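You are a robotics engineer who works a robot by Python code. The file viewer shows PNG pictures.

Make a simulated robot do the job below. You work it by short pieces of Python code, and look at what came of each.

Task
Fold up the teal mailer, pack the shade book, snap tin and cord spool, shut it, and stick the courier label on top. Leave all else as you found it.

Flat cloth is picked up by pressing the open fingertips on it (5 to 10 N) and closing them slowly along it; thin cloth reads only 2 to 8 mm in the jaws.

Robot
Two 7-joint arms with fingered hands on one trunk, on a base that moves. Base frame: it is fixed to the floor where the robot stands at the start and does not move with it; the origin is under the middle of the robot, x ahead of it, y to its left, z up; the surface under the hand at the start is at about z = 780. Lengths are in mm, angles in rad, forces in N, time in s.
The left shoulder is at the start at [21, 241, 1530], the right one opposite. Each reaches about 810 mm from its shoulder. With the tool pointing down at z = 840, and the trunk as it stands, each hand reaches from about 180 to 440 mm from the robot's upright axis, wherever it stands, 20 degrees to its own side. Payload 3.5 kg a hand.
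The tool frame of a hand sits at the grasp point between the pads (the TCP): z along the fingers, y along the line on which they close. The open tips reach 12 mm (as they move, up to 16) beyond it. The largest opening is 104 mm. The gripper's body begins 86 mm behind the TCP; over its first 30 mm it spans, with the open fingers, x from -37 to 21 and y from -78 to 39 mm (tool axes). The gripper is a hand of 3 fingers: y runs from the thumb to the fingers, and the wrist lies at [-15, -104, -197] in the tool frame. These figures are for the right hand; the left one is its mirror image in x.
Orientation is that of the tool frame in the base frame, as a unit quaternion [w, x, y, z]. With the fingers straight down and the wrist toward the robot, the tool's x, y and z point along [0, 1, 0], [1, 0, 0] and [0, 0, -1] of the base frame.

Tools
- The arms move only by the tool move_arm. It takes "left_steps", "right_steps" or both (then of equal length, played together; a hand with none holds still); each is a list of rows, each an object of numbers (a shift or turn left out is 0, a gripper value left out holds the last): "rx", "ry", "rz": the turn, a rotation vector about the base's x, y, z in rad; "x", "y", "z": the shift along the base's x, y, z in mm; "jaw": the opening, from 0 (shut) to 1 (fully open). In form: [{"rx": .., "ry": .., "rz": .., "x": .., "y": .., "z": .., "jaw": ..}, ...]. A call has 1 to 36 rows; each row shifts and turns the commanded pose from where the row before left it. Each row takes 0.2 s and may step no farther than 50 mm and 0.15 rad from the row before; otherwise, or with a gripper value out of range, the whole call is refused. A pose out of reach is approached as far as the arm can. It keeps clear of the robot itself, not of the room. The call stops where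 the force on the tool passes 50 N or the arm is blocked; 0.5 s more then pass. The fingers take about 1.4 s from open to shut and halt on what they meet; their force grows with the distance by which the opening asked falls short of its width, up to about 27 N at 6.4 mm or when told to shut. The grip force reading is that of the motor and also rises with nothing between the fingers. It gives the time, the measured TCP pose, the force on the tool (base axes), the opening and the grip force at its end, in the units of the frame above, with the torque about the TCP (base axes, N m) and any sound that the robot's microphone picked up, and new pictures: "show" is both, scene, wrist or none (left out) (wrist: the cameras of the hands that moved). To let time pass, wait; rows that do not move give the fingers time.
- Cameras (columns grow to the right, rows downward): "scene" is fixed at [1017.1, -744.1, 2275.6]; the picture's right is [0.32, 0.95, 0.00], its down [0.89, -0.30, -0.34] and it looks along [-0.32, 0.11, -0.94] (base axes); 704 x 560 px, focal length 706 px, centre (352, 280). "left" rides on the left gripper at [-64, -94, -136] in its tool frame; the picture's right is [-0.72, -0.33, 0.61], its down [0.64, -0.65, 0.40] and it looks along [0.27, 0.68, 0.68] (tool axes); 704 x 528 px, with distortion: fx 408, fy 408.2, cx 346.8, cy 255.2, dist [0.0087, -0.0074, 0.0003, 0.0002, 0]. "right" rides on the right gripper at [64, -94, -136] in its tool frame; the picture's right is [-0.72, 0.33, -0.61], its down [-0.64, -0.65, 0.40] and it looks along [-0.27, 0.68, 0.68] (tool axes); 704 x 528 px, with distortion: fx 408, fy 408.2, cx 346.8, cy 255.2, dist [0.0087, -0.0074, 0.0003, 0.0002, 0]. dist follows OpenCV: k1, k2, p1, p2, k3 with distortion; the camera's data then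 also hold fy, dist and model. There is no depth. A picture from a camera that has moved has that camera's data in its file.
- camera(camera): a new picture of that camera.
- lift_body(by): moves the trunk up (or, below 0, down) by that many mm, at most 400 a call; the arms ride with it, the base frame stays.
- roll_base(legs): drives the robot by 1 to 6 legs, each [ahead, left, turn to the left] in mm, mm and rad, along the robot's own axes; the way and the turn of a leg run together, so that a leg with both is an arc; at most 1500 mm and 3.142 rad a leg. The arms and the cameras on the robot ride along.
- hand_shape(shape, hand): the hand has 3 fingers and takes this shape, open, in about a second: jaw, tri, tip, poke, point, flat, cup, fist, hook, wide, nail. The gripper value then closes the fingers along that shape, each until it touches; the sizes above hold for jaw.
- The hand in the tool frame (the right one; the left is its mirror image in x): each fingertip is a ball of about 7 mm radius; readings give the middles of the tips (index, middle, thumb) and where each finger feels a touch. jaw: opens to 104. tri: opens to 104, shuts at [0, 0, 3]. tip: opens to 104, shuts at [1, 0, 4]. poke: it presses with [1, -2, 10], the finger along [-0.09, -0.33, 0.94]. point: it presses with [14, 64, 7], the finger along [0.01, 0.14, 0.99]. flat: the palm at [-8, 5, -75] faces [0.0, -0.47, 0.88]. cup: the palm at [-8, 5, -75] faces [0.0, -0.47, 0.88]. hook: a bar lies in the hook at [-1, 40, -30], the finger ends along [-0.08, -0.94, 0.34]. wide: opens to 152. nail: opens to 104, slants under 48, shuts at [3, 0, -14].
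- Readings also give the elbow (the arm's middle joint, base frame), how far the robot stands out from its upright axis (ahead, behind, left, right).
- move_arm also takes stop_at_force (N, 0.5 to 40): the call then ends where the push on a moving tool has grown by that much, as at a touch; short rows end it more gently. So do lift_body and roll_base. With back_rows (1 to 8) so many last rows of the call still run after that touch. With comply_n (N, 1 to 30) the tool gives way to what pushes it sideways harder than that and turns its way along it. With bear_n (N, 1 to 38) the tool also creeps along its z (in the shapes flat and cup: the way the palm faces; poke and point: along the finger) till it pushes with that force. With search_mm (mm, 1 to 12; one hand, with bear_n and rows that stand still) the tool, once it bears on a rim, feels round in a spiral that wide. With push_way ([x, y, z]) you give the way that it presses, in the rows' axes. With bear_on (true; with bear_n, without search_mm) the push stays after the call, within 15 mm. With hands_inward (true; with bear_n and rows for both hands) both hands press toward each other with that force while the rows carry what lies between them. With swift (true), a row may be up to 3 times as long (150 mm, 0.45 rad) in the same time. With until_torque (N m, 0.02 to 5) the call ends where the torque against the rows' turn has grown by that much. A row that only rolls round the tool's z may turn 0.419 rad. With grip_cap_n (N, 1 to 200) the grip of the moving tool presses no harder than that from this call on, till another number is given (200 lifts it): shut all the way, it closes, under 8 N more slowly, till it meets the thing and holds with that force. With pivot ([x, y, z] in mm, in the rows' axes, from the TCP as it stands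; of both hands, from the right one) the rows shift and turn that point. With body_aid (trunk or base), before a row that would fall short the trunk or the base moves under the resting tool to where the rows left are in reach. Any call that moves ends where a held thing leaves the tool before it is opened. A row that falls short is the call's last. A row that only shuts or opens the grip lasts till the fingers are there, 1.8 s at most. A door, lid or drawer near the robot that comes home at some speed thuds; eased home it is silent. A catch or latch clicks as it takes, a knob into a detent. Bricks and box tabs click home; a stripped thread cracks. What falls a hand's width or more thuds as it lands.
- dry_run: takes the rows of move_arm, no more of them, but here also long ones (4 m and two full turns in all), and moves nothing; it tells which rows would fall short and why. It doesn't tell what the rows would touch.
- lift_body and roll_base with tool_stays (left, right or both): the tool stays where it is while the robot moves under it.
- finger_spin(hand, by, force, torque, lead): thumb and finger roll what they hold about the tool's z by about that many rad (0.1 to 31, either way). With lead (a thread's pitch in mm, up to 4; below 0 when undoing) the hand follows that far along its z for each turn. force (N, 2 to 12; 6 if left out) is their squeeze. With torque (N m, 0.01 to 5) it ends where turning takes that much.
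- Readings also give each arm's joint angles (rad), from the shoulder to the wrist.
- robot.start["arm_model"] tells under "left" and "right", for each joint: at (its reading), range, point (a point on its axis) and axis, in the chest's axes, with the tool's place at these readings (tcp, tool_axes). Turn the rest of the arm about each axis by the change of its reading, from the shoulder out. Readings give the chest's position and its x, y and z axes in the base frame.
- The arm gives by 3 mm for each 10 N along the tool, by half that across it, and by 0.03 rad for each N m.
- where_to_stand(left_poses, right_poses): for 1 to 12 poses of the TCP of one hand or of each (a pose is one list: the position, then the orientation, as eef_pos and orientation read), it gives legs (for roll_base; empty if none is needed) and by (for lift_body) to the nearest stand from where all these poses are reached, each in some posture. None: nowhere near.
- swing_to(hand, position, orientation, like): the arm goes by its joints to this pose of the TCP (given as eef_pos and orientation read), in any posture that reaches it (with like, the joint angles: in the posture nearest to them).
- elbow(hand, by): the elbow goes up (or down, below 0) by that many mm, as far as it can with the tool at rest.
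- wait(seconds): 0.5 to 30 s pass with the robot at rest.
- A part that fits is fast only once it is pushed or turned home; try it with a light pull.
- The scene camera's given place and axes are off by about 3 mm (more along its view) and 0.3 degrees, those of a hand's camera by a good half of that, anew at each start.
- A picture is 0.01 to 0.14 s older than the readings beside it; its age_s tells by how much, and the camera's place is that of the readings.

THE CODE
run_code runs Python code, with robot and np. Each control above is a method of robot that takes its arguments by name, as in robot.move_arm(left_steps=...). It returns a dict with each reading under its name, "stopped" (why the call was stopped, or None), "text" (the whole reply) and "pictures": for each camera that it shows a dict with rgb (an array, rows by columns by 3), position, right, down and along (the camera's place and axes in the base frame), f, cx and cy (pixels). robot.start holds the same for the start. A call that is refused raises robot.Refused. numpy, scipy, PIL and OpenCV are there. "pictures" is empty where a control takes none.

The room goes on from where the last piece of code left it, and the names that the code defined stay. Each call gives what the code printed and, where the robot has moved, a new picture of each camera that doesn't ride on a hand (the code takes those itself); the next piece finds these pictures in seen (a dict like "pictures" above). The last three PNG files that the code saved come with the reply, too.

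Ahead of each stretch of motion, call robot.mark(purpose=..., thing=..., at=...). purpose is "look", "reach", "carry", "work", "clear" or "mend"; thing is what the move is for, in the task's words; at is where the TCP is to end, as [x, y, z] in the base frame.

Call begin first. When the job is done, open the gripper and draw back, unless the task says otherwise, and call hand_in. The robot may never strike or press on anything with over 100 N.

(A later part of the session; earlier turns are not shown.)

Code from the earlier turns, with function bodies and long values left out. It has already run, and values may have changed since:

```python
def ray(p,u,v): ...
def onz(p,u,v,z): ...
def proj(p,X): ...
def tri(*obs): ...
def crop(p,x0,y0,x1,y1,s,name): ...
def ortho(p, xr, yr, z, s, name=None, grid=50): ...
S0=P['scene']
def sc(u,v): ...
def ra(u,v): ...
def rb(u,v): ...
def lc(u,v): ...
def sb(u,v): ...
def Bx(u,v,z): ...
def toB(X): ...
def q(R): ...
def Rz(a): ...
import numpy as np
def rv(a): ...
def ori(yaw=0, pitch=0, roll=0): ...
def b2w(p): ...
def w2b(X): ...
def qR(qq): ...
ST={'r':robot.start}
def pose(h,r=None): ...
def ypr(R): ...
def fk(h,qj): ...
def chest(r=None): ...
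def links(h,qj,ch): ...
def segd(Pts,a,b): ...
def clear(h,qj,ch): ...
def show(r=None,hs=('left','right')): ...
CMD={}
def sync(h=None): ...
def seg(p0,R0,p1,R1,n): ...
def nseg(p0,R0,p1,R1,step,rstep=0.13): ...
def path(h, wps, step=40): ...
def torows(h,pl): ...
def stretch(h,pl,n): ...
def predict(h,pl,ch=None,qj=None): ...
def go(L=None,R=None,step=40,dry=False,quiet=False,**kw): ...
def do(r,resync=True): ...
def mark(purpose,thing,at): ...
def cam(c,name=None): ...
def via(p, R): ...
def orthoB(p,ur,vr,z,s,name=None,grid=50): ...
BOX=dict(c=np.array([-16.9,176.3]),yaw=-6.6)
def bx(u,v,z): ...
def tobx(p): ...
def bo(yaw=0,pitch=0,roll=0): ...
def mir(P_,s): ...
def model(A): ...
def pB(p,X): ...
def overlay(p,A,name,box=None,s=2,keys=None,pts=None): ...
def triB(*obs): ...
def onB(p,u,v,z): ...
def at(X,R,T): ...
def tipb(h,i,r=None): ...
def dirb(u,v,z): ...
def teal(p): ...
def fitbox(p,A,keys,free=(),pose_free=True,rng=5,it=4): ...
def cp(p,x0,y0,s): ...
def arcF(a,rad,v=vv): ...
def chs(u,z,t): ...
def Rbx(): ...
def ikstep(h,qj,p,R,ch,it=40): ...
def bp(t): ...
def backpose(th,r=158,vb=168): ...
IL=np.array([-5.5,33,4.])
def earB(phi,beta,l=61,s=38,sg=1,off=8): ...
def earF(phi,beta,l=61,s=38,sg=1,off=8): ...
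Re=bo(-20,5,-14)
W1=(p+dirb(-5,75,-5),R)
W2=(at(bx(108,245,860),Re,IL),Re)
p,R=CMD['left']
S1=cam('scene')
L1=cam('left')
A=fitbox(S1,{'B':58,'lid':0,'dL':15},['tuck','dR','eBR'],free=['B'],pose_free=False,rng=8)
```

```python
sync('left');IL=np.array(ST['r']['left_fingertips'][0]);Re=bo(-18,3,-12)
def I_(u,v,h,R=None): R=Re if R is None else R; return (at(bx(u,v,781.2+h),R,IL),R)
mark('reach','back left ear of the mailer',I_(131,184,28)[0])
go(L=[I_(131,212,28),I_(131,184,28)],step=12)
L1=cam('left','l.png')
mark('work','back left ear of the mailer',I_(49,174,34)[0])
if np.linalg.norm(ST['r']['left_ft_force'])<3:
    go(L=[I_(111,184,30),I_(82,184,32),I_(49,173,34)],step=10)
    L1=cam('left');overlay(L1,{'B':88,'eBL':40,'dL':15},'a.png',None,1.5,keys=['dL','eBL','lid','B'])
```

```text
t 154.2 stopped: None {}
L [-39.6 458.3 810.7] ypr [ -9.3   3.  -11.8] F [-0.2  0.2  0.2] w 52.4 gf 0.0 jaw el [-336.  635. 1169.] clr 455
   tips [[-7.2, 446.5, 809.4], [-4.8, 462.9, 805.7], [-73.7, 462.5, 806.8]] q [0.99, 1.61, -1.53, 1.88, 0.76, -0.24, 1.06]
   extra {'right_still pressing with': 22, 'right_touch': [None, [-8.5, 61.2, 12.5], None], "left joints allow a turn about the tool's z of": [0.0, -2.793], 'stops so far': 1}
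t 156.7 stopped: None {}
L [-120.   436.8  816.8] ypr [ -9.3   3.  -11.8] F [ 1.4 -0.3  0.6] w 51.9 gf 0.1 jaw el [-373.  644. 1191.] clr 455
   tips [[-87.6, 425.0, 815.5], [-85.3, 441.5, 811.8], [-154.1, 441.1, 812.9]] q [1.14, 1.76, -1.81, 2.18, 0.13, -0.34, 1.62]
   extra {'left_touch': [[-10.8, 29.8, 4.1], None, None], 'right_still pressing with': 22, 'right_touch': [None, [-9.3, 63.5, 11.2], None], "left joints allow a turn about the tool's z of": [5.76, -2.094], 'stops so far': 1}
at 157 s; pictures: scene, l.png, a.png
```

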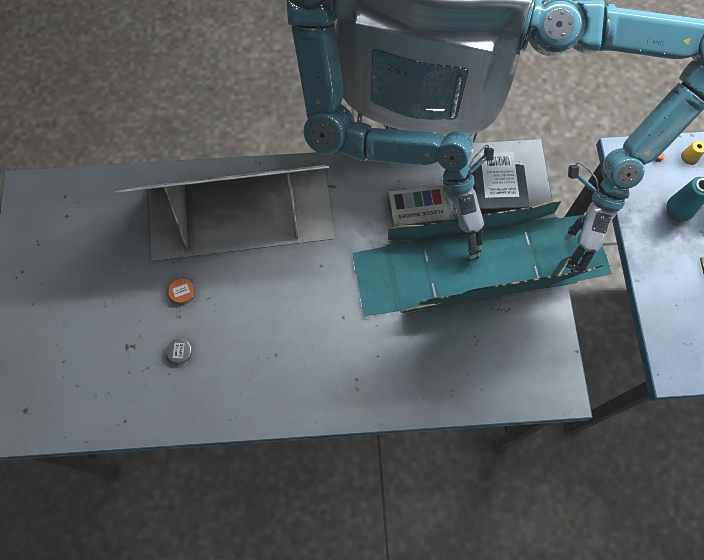

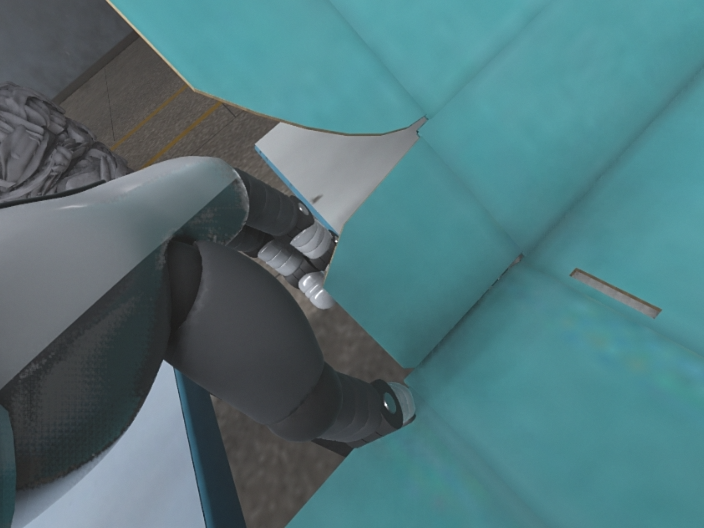

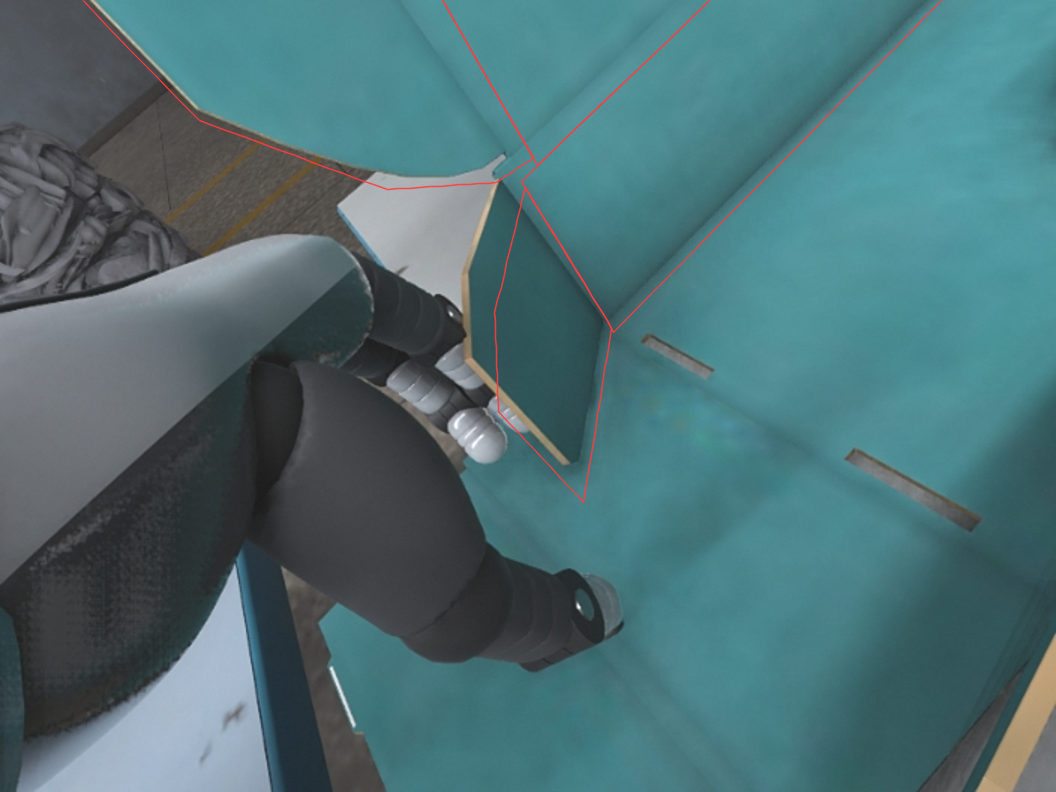

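```python
mark('work','back left ear of the mailer',I_(69,84,53)[0])
r=go(L=[I_(36,151,44),I_(42,130,54),I_(53,104,58),I_(69,84,53),(None,None),(None,None)],step=12)
L1=cam('left');overlay(L1,{'B':50,'eBL':138,'dL':15},'a.png',None,1.5,keys=['dL','eBL','lid','B'])
S1=cam('scene');overlay(S1,{'B':50,'eBL':138,'dL':15,'F':88},'b.png',(400,180,660,380),4)
```

```text
t 159.7 stopped: None {}
L [-85.8 351.4 836. ] ypr [ -9.4   2.8 -12. ] F [-0.9  0.1  0.1] w 51.9 gf 0.1 jaw el [-321.  630. 1160.] clr 408
   tips [[-53.5, 339.6, 834.7], [-51.0, 356.0, 830.9], [-119.9, 355.7, 832.2]] q [1.15, 1.55, -1.66, 2.26, 0.34, -0.65, 1.54]
   extra {'left_mean force': [-0.5, 0.53, 0.07], 'left_touch': [[-9.7, 35.9, 11.6], None, None], 'right_mean force': [-2.64, -2.89, 21.58], 'right_still pressing with': 22, 'right_touch': [None, [-8.9, 61.4, 10.8], None], "left joints allow a turn about the tool's z of": [0.349, -2.094], 'stops so far': 1}
at 160 s; pictures: scene, a.png, b.png
```

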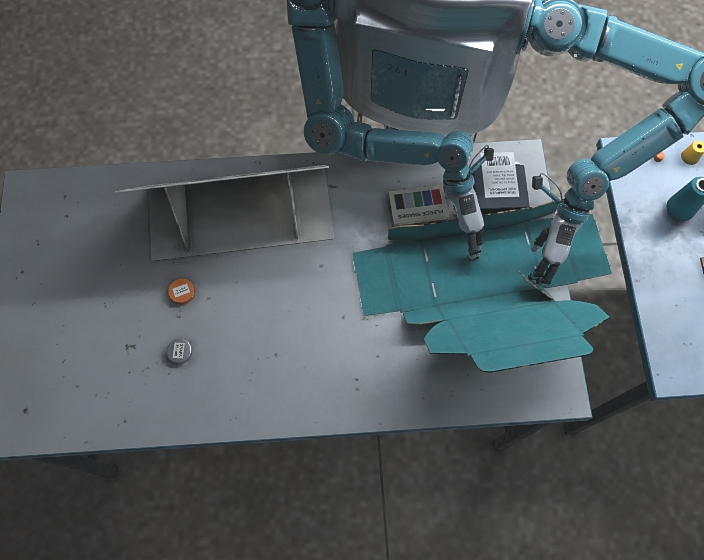

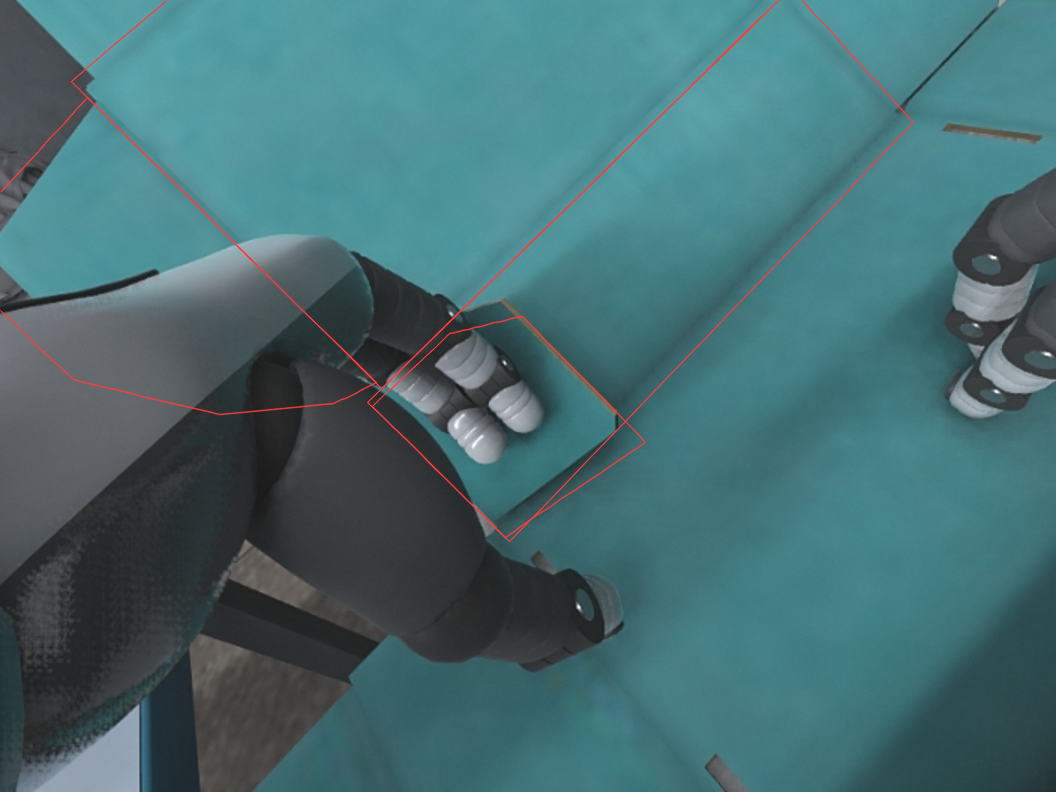

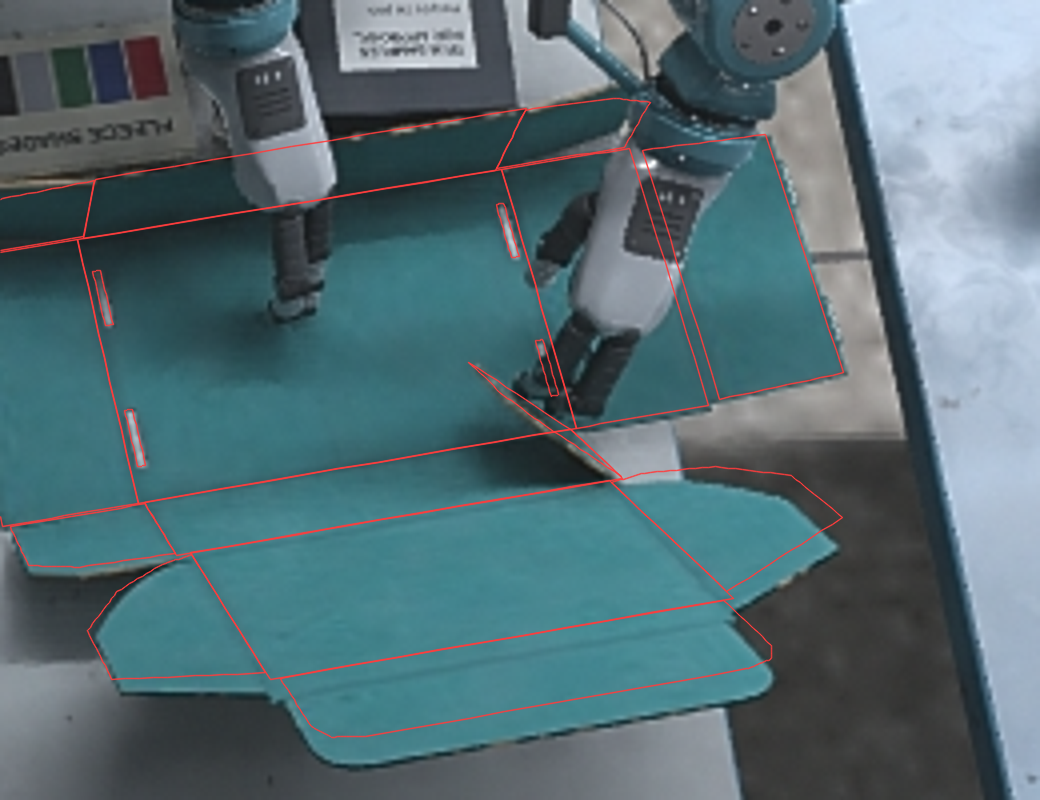

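```python
r=go(L=[I_(84,78,45),(None,None),(None,None)],step=7)
S1=cam('scene');A=fitbox(S1,{'B':42,'lid':-2,'dL':15},['tuck','dR','eBR'],free=['B'],pose_free=False,rng=8)
L1=cam('left');overlay(L1,A|{'eBL':148},'a.png',None,1.5,keys=['dL','eBL','lid','B'])
mark('clear','back left ear of the mailer',I_(25,190,60)[0])
go(L=[I_(55,104,56),I_(40,135,56),I_(32,175,58),I_(20,215,58)],step=18)
S1=cam('scene');A=fitbox(S1,{'B':54,'lid':-2,'dL':15},['tuck','dR','eBR'],free=['B'],pose_free=False,rng=8)
overlay(S1,A|{'eBL':85,'F':88,'eFL':-12},'b.png',(400,180,660,380),4)
L1=cam('left');overlay(L1,A|{'eBL':85},'c.png',None,1.5,keys=['dL','eBL','lid','B'])
```

```text
t 160.8 stopped: None {}
L [-70.6 348.8 827.6] ypr [ -9.4   2.8 -12. ] F [-0.6  0.1  0. ] w 52.0 gf 0.0 jaw el [-311.  622. 1153.] clr 407
   tips [[-38.2, 336.9, 826.3], [-35.8, 353.4, 822.5], [-104.7, 353.1, 823.8]] q [1.15, 1.5, -1.65, 2.2, 0.35, -0.64, 1.52]
   extra {'left_mean force': [-0.61, 0.17, 0.18], 'left_touch': [[-10.2, 35.4, 11.9], None, None], 'right_mean force': [-2.28, -2.84, 21.39], 'right_still pressing with': 22, 'right_touch': [None, [-9.3, 62.3, 10.9], None], "left joints allow a turn about the tool's z of": [0.349, -2.094], 'stops so far': 1}
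fit [-110.   245.1] 8.49 {'B': np.float64(44.4)} n 85 rms 0.86
t 164.0 stopped: None {}
L [-154.5  473.8  841.1] ypr [ -9.4   2.8 -12. ] F [ 1.  -0.7  0.6] w 52.0 gf 0.1 jaw el [-425.  647. 1223.] clr 455
   tips [[-122.1, 462.0, 839.8], [-119.7, 478.4, 836.0], [-188.6, 478.1, 837.3]] q [1.09, 1.96, -1.8, 2.23, 0.12, -0.2, 1.58]
   extra {'right_still pressing with': 22, 'right_touch': [None, [-10.1, 62.3, 11.5], None], "left joints allow a turn about the tool's z of": [6.283, -2.269], 'stops so far': 1}
fit [-110.   245.1] 8.49 {'B': np.float64(54.6)} n 38 rms 3.45
at 164 s; pictures: scene, a.png, b.png, c.png
```

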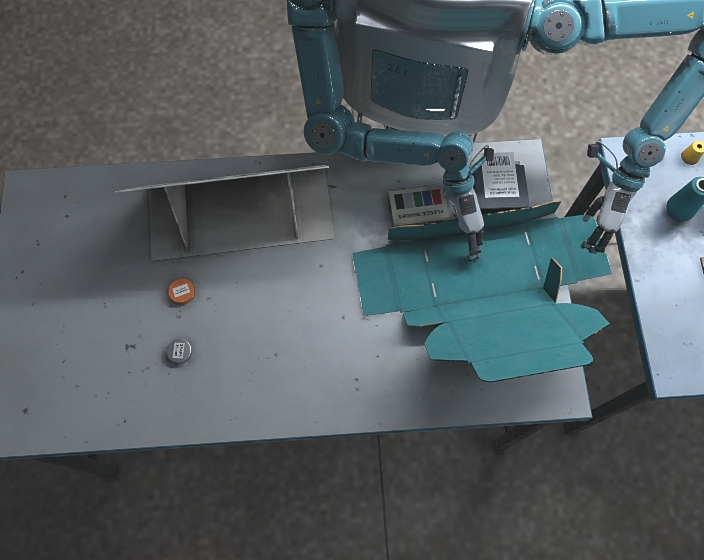

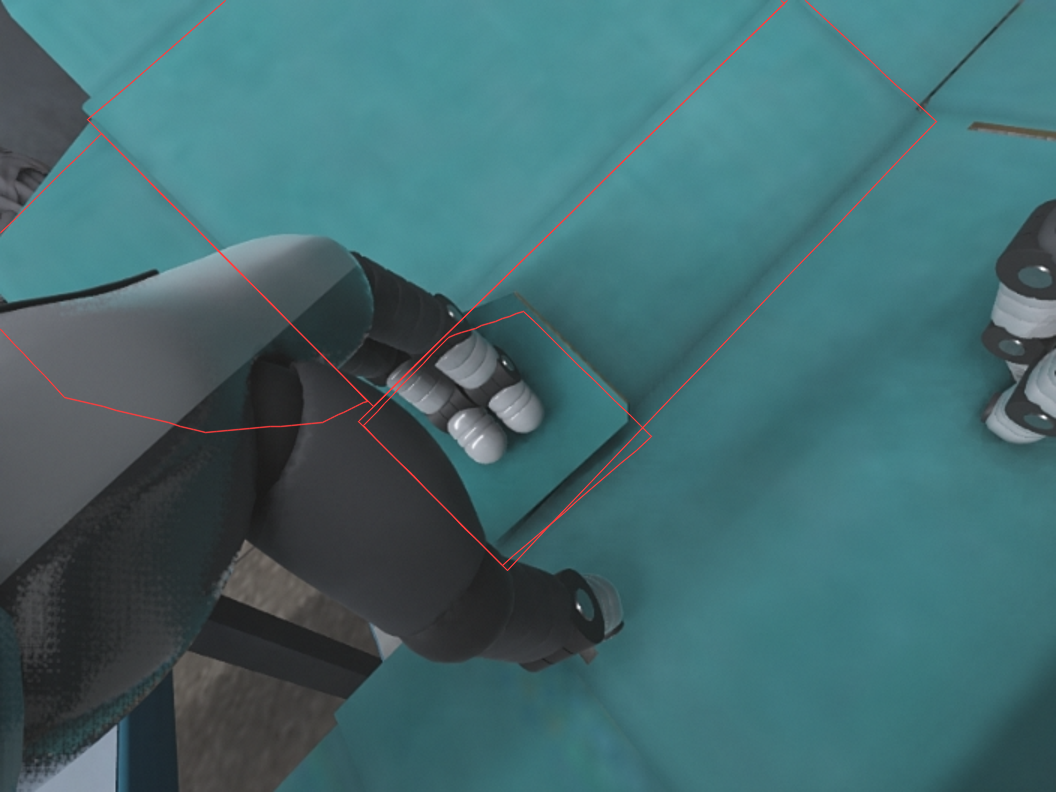

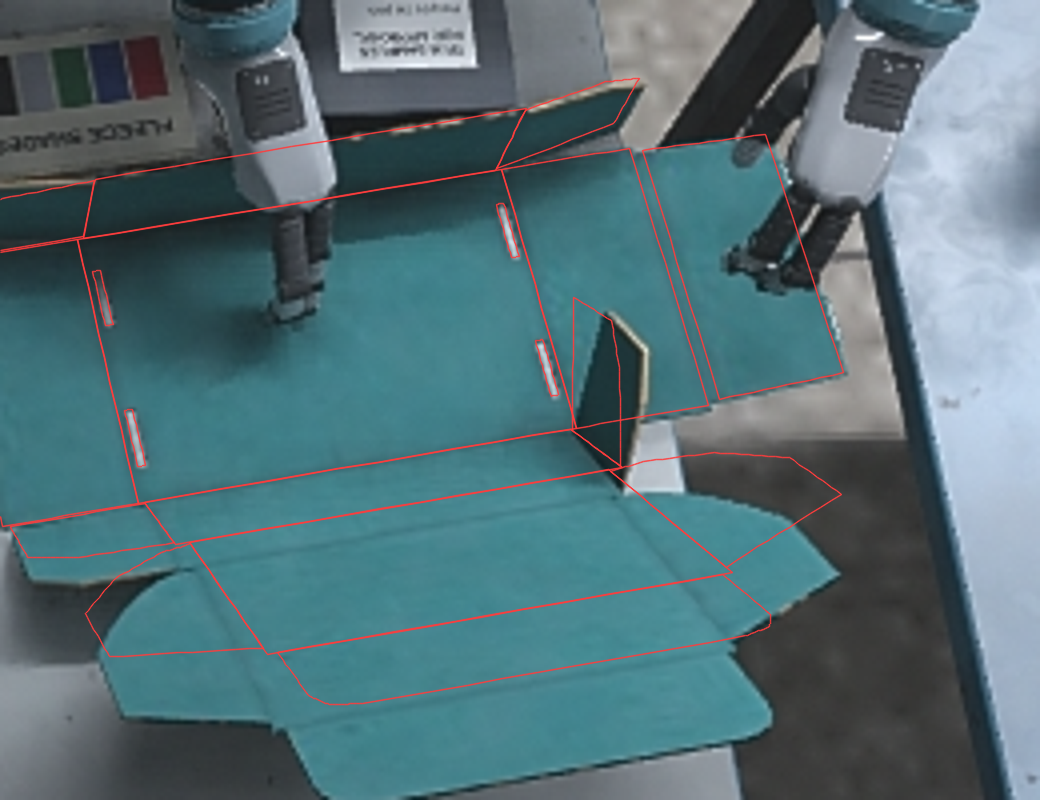

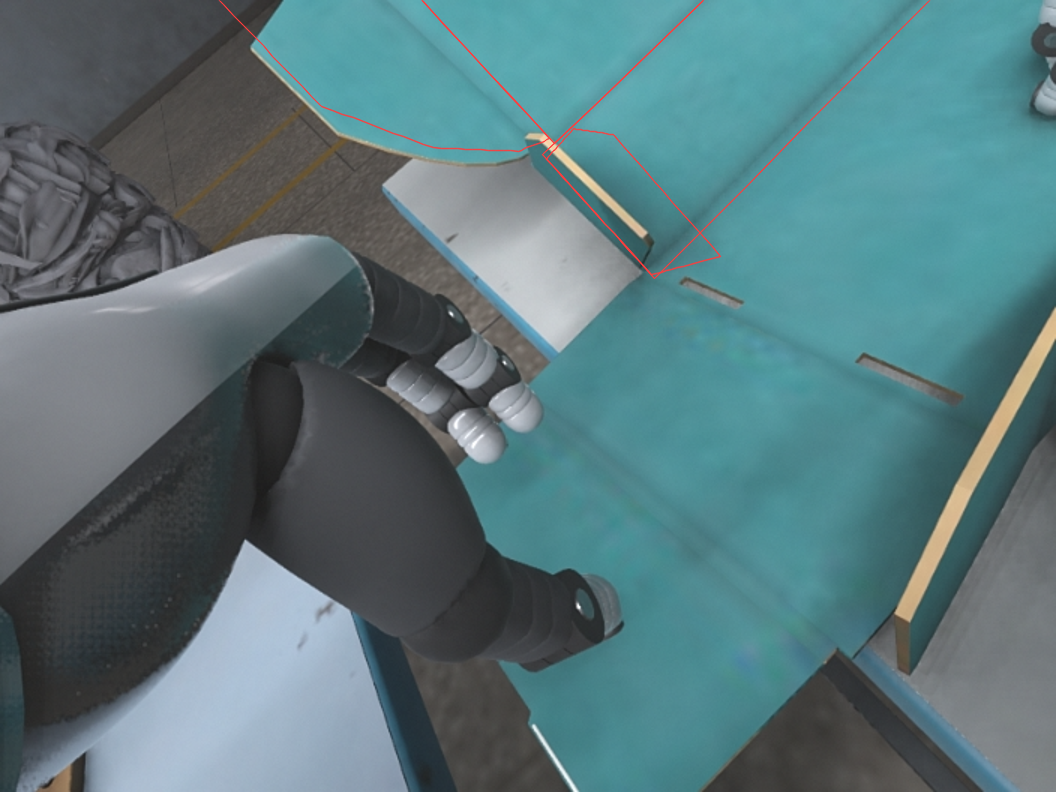

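```python
A=fitbox(S1,{'B':42,'lid':-2,'dL':15},['tuck','dR','eBR'],free=['B'],pose_free=False,rng=8)
ST['r']=robot.wait(seconds=5)
S2=cam('scene');L2=cam('left')
A=fitbox(S2,{'B':42,'lid':-2,'dL':15},['tuck','dR','eBR'],free=['B'],pose_free=False,rng=8)
overlay(L2,A|{'eBL':72,'F':88,'eFL':-10},'c.png',None,1.5,keys=['dL','eBL','lid','B','F','eFL'])
overlay(S2,A|{'eBL':72,'F':88,'eFL':-10},'b.png',(400,180,660,400),4)
```

```text
fit [-110.   245.1] 8.49 {'B': np.float64(44.4)} n 85 rms 0.85
fit [-110.   245.1] 8.49 {'B': np.float64(44.4)} n 85 rms 0.86
at 169 s; pictures: scene, c.png, b.png
```

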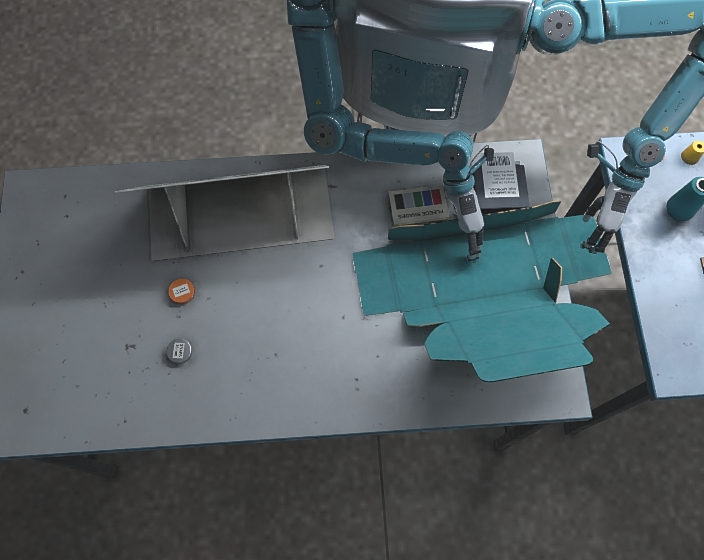

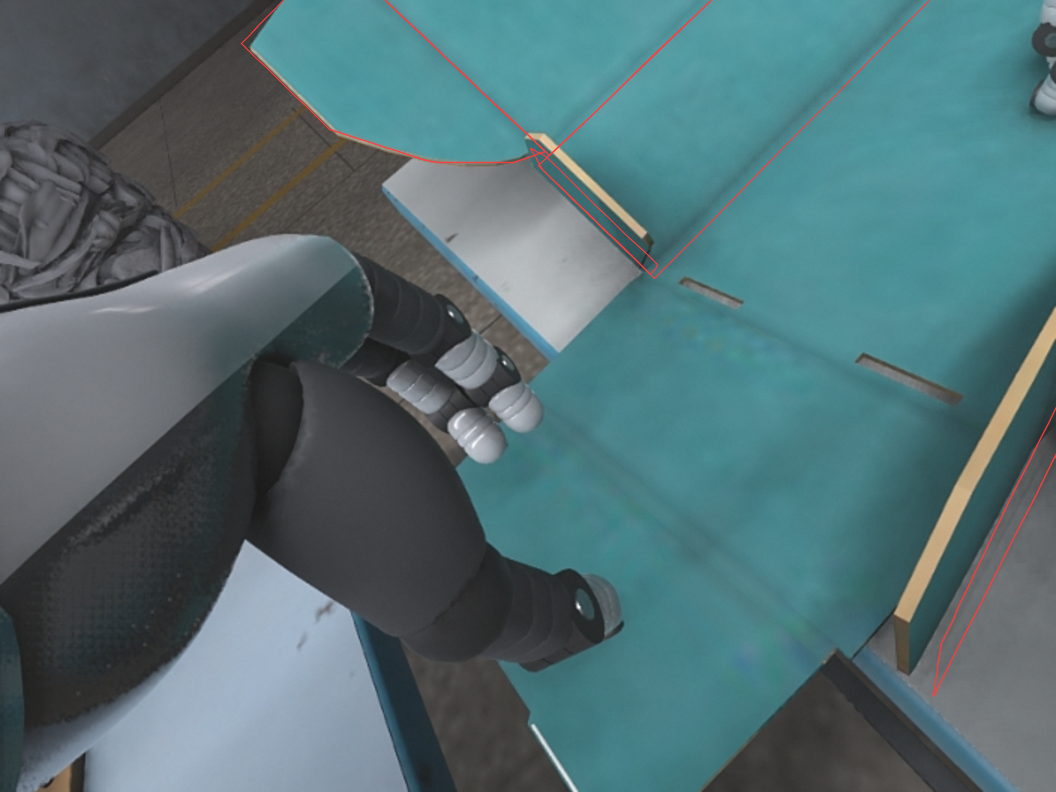

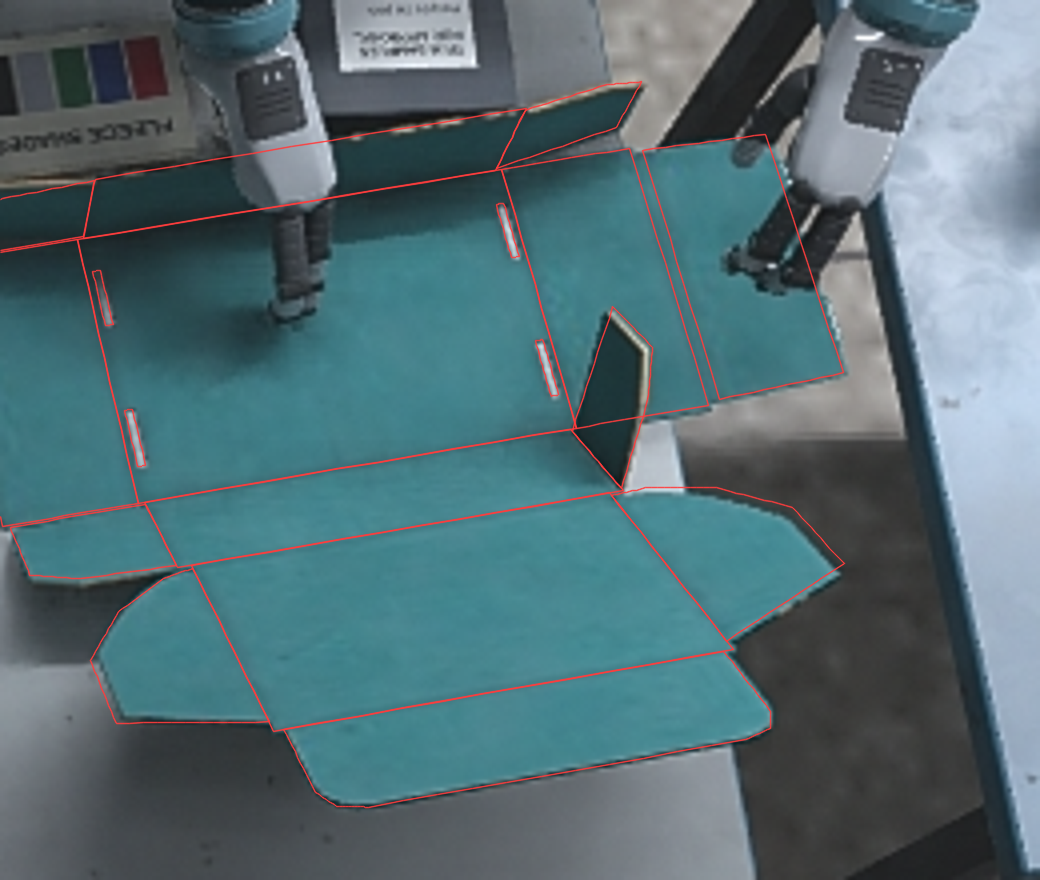

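```python
sync('left')
def EF(phi,beta=88,l=60,s=36,off=8):
    X=earF(phi,beta,l,s,1,off);R=bo(np.interp(phi,[-10,30,100,170],[-18,-25,-60,-82]),3,np.interp(phi,[0,100],[-12,0]))
    return (at(bx(*X),R,IL),R)
Lw=[I_(-40,222,50),I_(-108,220,40),I_(-106,184,36)]
Lw2=[EF(-5,88),EF(10,95),EF(30,97),EF(50,93),EF(70,90),EF(90),EF(110),EF(130),EF(150),EF(165)]
go(L=Lw+Lw2,dry=True,step=25)
mark('reach','front left ear of the mailer',Lw[-1][0])
go(L=Lw,step=22)
if np.linalg.norm(ST['r']['left_ft_force'])<3:
    mark('work','front left ear of the mailer',Lw2[-2][0])
    go(L=Lw2[:-1]+[(None,None)]*2,step=14)
    L1=cam('left');overlay(L1,{'F':88,'eFL':150},'a.png',None,1.5,keys=['F','eFL'])
    S1=cam('scene');overlay(S1,{'F':88,'eFL':150},'b.png',(420,170,640,320),5,keys=['F','eFL','oL'])
```

```text
left pred clr [455, 455, 455, 455, 455, 455, 455, 455, 455, 455, 455, 455, 455, 455, 455, 455, 455, 455, 455, 453, 437, 426] maxerr 0 elbow [-280.  604. 1233.] q [-0.51  1.89 -0.26  2.26  0.62 -0.01  0.47] sh-wr 301
22 rows; every row is in reach
left fingertips at the last pose, as now bent (base frame): [[507.0, -202.0, 818.0], [524.0, -202.0, 818.0], [512.0, -135.0, 815.0]]
t 171.3 stopped: None {}
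L [-277.1  426.1  819.4] ypr [ -8.6   2.9 -11.6] F [-2.3  8.2  1.8] w 51.1 gf 0.1 jaw el [-532.  629. 1198.] clr 454
   tips [[-245.7, 414.7, 818.4], [-244.2, 433.5, 814.5], [-311.2, 430.0, 815.5]] q [1.51, 2.25, -2.48, 2.5, -0.24, -0.34, 1.49]
   extra {'left_touch': [[-5.8, 48.5, -22.4], [6.7, 47.0, -5.2], None], 'right_still pressing with': 22, 'right_touch': [None, [-9.0, 62.7, 10.7], None], "left joints allow a turn about the tool's z of": [4.014, 0.0], 'stops so far': 1}
at 171 s; pictures: scene
```

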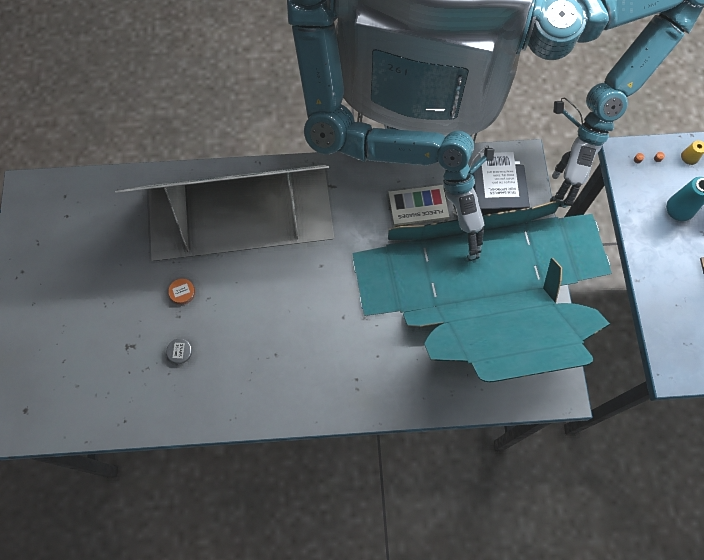

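```python
mark('work','front left ear of the mailer',Lw2[-2][0])
go(L=[I_(-119,188,36),I_(-119,183,36)],step=7)
if np.linalg.norm(ST['r']['left_ft_force'])<3:
    go(L=[EF(-5,88,58,36,15),EF(10,95,58,36,15),EF(30,97,58,36,14),EF(50,93,58,36,13),EF(70,90,58,36,12),EF(90,88,58,36,11),EF(110,88,58,36,10),EF(130,88,58),EF(150,88,58)]+[(None,None)]*2,step=14)
    L1=cam('left');overlay(L1,{'F':88,'eFL':150},'a.png',None,1.5,keys=['F','eFL'])
    S1=cam('scene');overlay(S1,{'F':88,'eFL':150},'b.png',(420,170,640,320),5,keys=['F','eFL','oL'])
```

```text
t 172.3 stopped: None {}
L [-288.1  423.7  816.4] ypr [ -8.9   3.1 -11.5] F [-3.1  7.3  1.8] w 52.4 gf 0.1 jaw el [-546.  625. 1195.] clr 454
   tips [[-257.1, 411.9, 815.2], [-253.4, 427.6, 812.5], [-322.3, 427.7, 812.4]] q [1.52, 2.3, -2.53, 2.51, -0.28, -0.33, 1.47]
   extra {'left_touch': [[-3.4, 48.5, -21.4], [4.7, 46.8, -6.0], None], 'right_still pressing with': 22, 'right_touch': [None, [-8.8, 61.9, 10.1], None], "left joints allow a turn about the tool's z of": [3.84, 0.0], 'stops so far': 1}
at 172 s; pictures: scene
```

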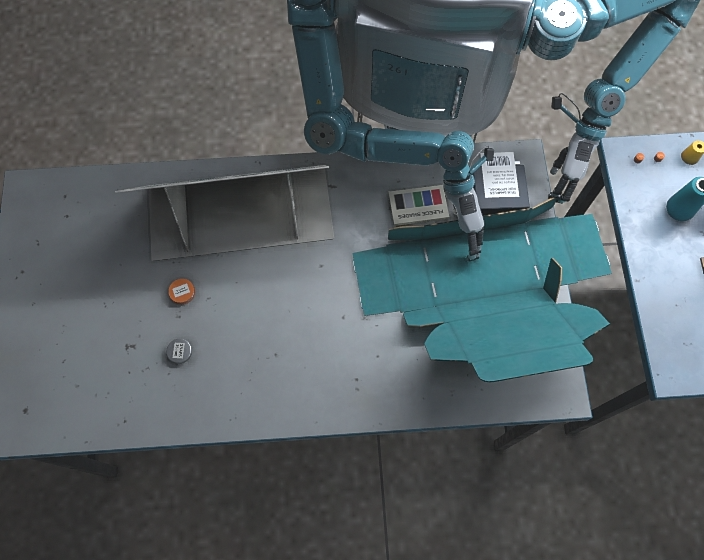

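```python
sync('left');Re=bo(-35,12,-12)
mark('mend','front left ear of the mailer',I_(-125,220,38)[0])
p,R=CMD['left']
go(L=[(p+dirb(4,28,0),None),I_(-125,220,38)],step=14)
S1=cam('scene');overlay(S1,{'F':88,'eFL':-15},'b.png',(460,150,640,280),6,keys=['F','eFL','oL'],pts=[bx(*tipb('left',i)) for i in range(3)])
L1=cam('left');overlay(L1,{'F':88,'eFL':-15},'a.png',None,1.5,keys=['F','eFL'])
```

```text
t 174.0 stopped: None {}
L [-293.1  461.1  815.3] ypr [-27.3  11.7 -12.2] F [-0.2  0.8  0.1] w 52.4 gf 0.1 jaw el [-578.  611. 1192.] clr 454
   tips [[-266.9, 441.0, 818.9], [-256.9, 456.1, 815.9], [-323.8, 474.2, 806.4]] q [1.56, 2.4, -2.44, 2.25, -0.37, 0.25, 1.35]
   extra {'right_still pressing with': 22, 'right_touch': [None, [-8.6, 62.3, 10.9], None], "left joints allow a turn about the tool's z of": [3.491, -0.698], 'stops so far': 1}
at 174 s; pictures: scene, b.png, a.png
```

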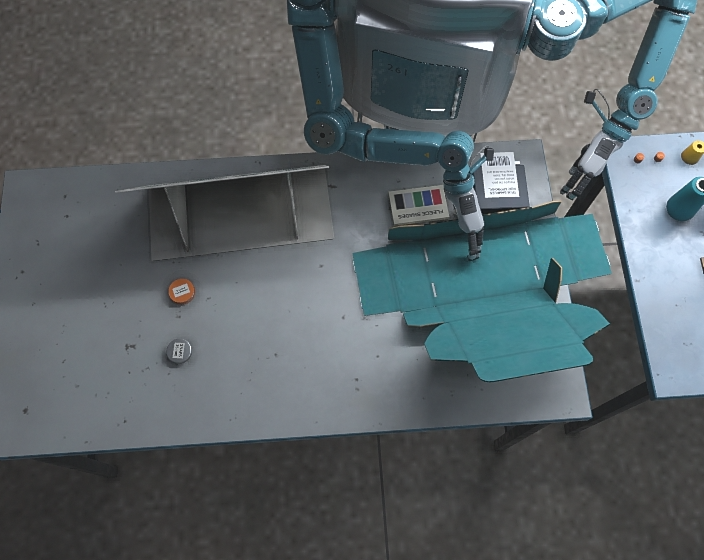

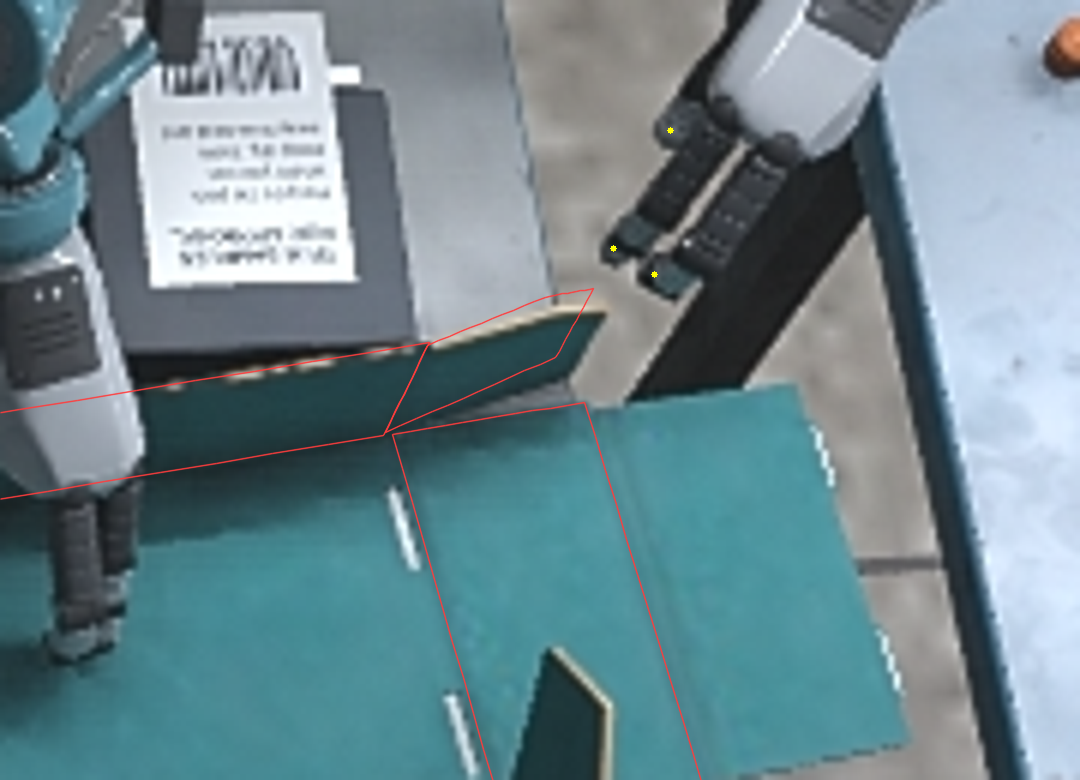

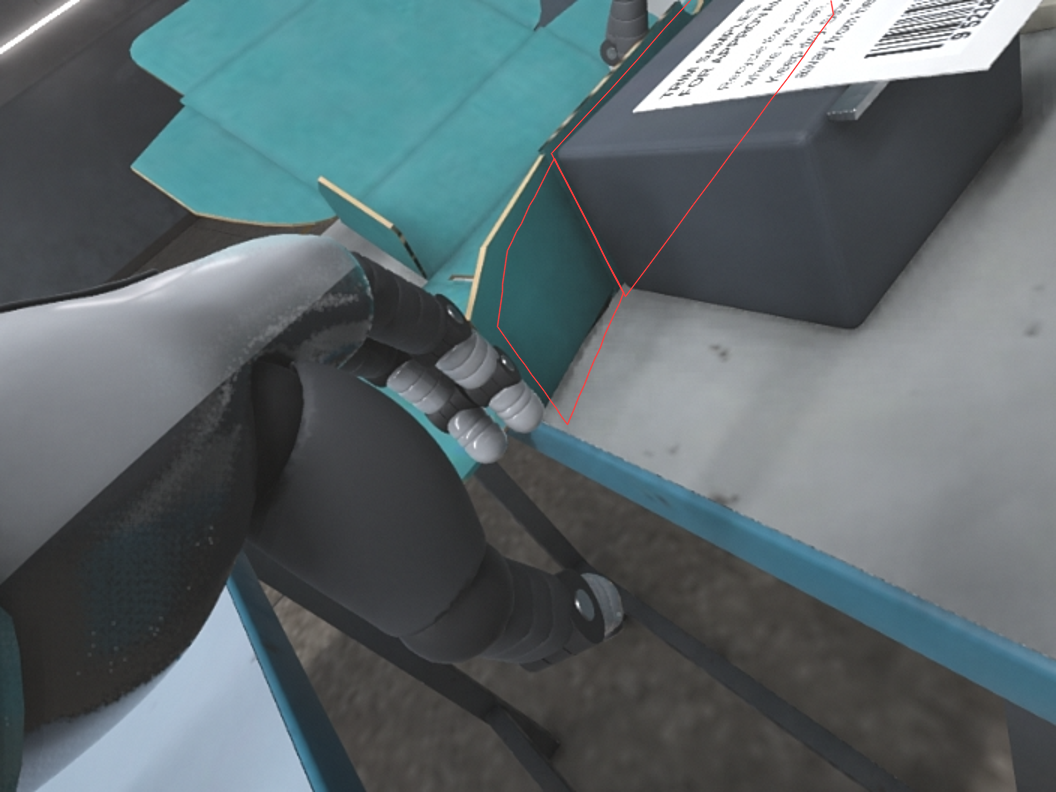

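```python
def EF(phi,beta=88,l=58,s=36,off=8):
    X=earF(phi,beta,l,s,1,off);R=bo(np.interp(phi,[-10,30,100,170],[-35,-42,-66,-82]),np.interp(phi,[0,100,150],[12,12,3]),np.interp(phi,[0,100],[-12,0]))
    return (at(bx(*X),R,IL),R)
mark('work','front left ear of the mailer',EF(150)[0])
go(L=[I_(-125,174,37)],step=15)
if np.linalg.norm(ST['r']['left_ft_force'])<3:
    go(L=[EF(-3,88,52,36,20),EF(12,93,52,36,19),EF(30,95,53,36,16),EF(50,93,54,36,13),EF(70,90,56,36,11),EF(90,88,58,36,10),EF(110,88,58,36,10),EF(130,88,58),EF(150,88,58)]+[(None,None)]*2,step=14)
    L1=cam('left');overlay(L1,{'F':88,'eFL':150},'a.png',None,1.5,keys=['F','eFL'])
    S1=cam('scene');overlay(S1,{'F':88,'eFL':150},'b.png',(420,170,640,320),5,keys=['F','eFL','oL'])
```

```text
t 175.2 stopped: None {}
L [-286.4  414.   816.5] ypr [-27.3  11.7 -12.2] F [-0.6  0.3  0.5] w 52.4 gf 0.0 jaw el [-558.  621. 1180.] clr 454
   tips [[-260.2, 393.9, 820.1], [-250.3, 409.0, 817.1], [-317.1, 427.1, 807.6]] q [1.59, 2.34, -2.53, 2.38, -0.37, 0.05, 1.34]
   extra {'right_still pressing with': 22, 'right_touch': [None, [-9.0, 62.5, 10.9], None], "left joints allow a turn about the tool's z of": [3.491, 0.0], 'stops so far': 1}
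t 179.6 stopped: None {}
L [-175.9  343.9  821.7] ypr [-69.9   3.   -0.4] F [-7.3  2.3  1.2] w 54.0 gf 0.1 jaw el [-336.  635. 1181.] clr 433
   tips [[-170.8, 311.2, 819.1], [-153.0, 313.6, 819.9], [-188.2, 376.0, 817.6]] q [0.52, 1.64, -1.1, 2.24, -1.59, 0.31, 2.58]
   extra {'left_mean force': [-6.92, 5.7, 1.46], 'left_touch': [None, [17.9, 52.7, -9.1], None], 'right_mean force': [7.78, -8.18, 22.89], 'right_still pressing with': 22, 'right_touch': [[11.1, 30.8, -52.4], [-8.8, 61.2, 11.8], None], "left joints allow a turn about the tool's z of": [0.0, 0.0], 'stops so far': 1}
at 180 s; pictures: scene, a.png, b.png
```

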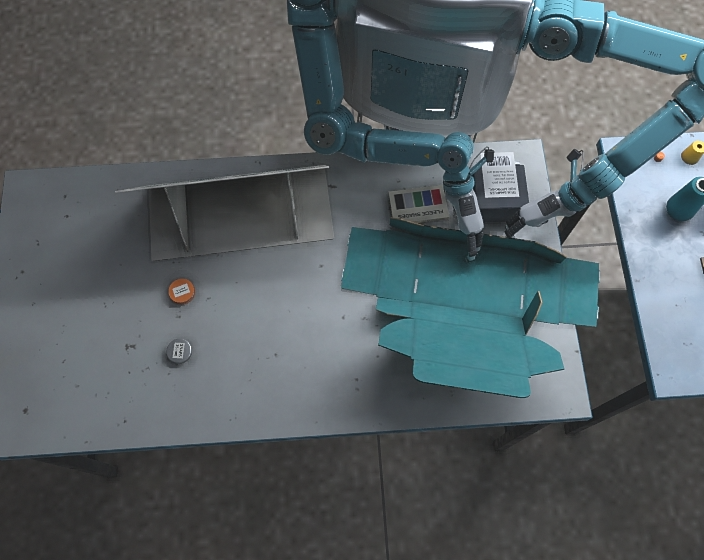

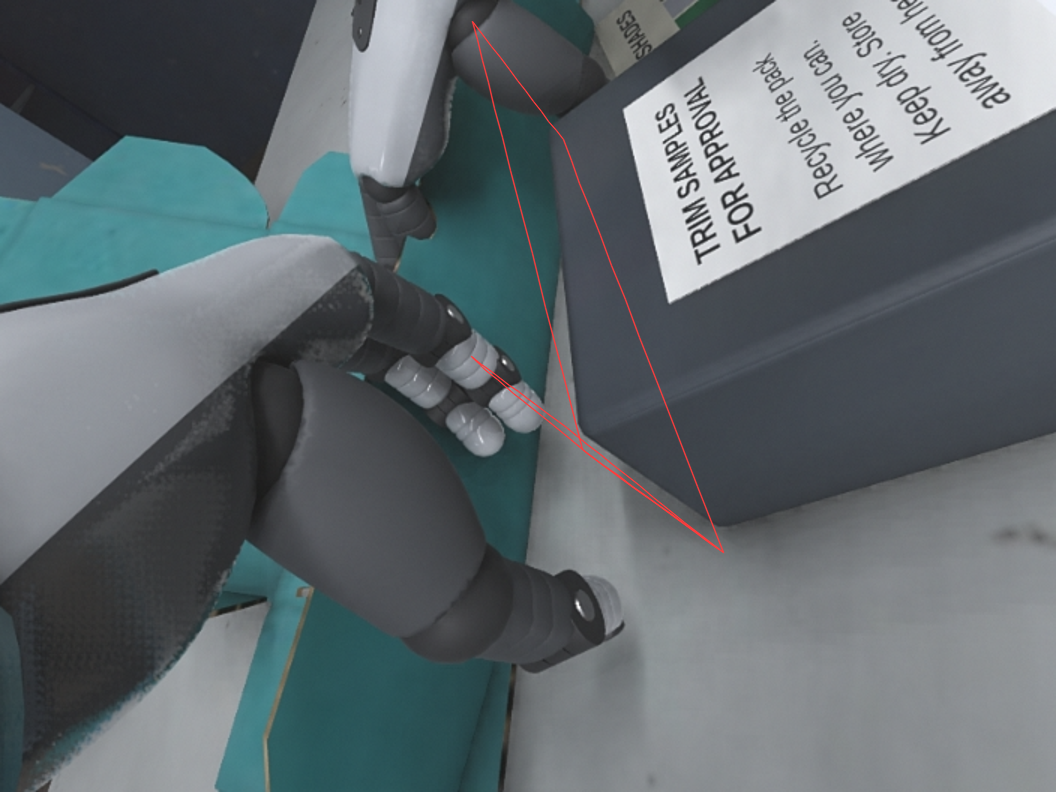

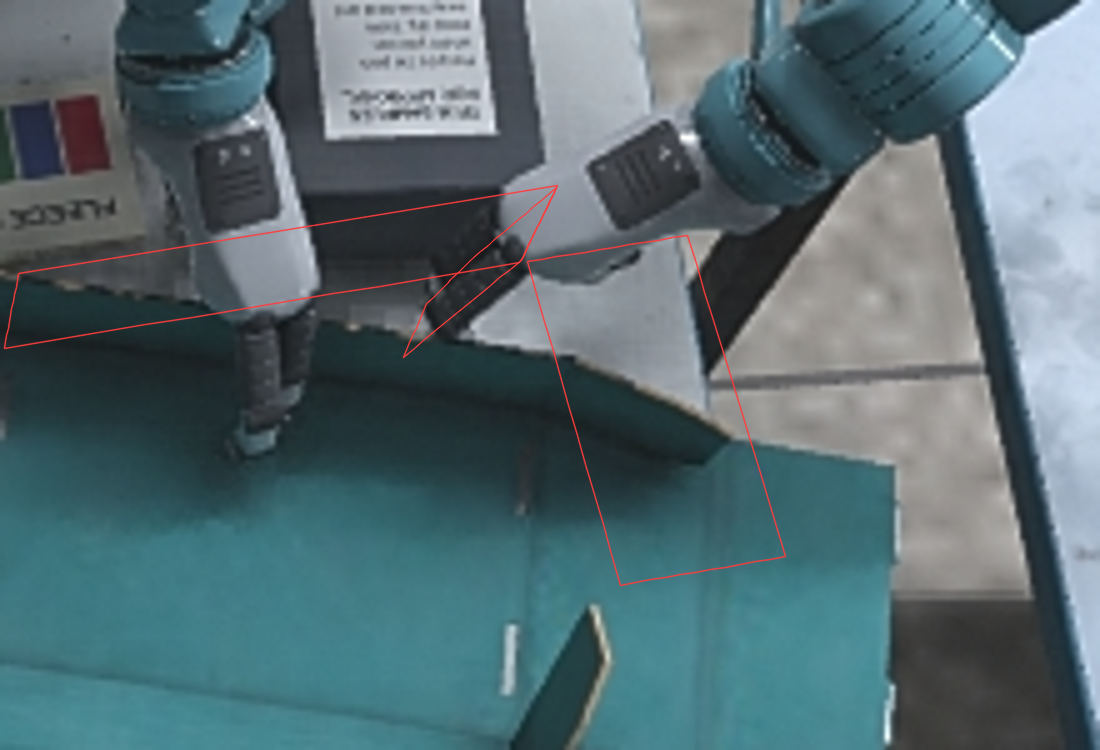

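```python
sync('left');p,R=CMD['left']
mark('mend','front left ear of the mailer',p+[-30,90,10])
go(L=[(p+[-12,3,0],None,None,6),(p+[-14,45,4],None),(p+[-18,90,8],ori(-55,8,0))],step=20)
S1=cam('scene');BOX.update(c=np.array([-90,240.]),yaw=-9.0)
fitbox(S1,{'B':44,'lid':-2,'dL':15},['iR','iL','oR','tuck','dR'],rng=10,it=6);A=fitbox(S1,{'B':44,'lid':-2,'dL':15},['iR','iL','oR','tuck','dR'],free=['B'],rng=3)
A|={'F':95,'eFL':15,'eBL':73,'eFR':-12}
overlay(S1,A,'b.png',(330,170,640,410),4);show()
L1=cam('left');overlay(L1,A,'a.png',None,1.5,keys=['F','eFL','oL'])
```

```text
t 181.9 stopped: None {}
L [-190.9  434.6  830.5] ypr [-54.6   7.8  -0.1] F [ 0.5 -0.5  0.3] w 52.3 gf 0.0 jaw el [-414.  646. 1215.] clr 454
   tips [[-177.3, 404.3, 830.6], [-162.5, 414.4, 831.9], [-211.0, 461.9, 823.6]] q [1.11, 1.92, -1.84, 2.18, -0.47, 0.2, 1.45]
   extra {'right_still pressing with': 22, 'right_touch': [None, [-9.2, 62.0, 11.4], None], "left joints allow a turn about the tool's z of": [4.014, -0.873], 'stops so far': 1}
fit [-81.6 220.2] -10.76 {} n 109 rms 0.82
fit [-80.1 219.5] -10.79 {'B': np.float64(44.5)} n 108 rms 0.72
t 181.9 stopped: None {}
L [-190.9  434.6  830.5] ypr [-54.6   7.8  -0.1] F [ 0.5 -0.5  0.3] w 52.3 gf 0.0 jaw el [-414.  646. 1215.] clr 454
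   tips [[-177.3, 404.3, 830.6], [-162.5, 414.4, 831.9], [-211.0, 461.9, 823.6]] q [1.11, 1.92, -1.84, 2.18, -0.47, 0.2, 1.45]
R [-176.9  210.3  791.9] ypr [14.5  1.2 -0.2] F [ 3.9 -5.1 22.7] w 102.7 gf 0.0 jaw el [-367.  -91.  947.] clr 32
   tips [[-122.7, 230.9, 789.7], [-116.8, 214.0, 789.1], [-233.7, 195.2, 787.9]] q [0.79, -0.16, -1.44, 1.6, 0.06, -1.45, 1.02]
   extra {'right_still pressing with': 22, 'right_touch': [None, [-9.2, 62.0, 11.4], None], "left joints allow a turn about the tool's z of": [4.014, -0.873], 'stops so far': 1}
at 182 s; pictures: scene, b.png, a.png
```

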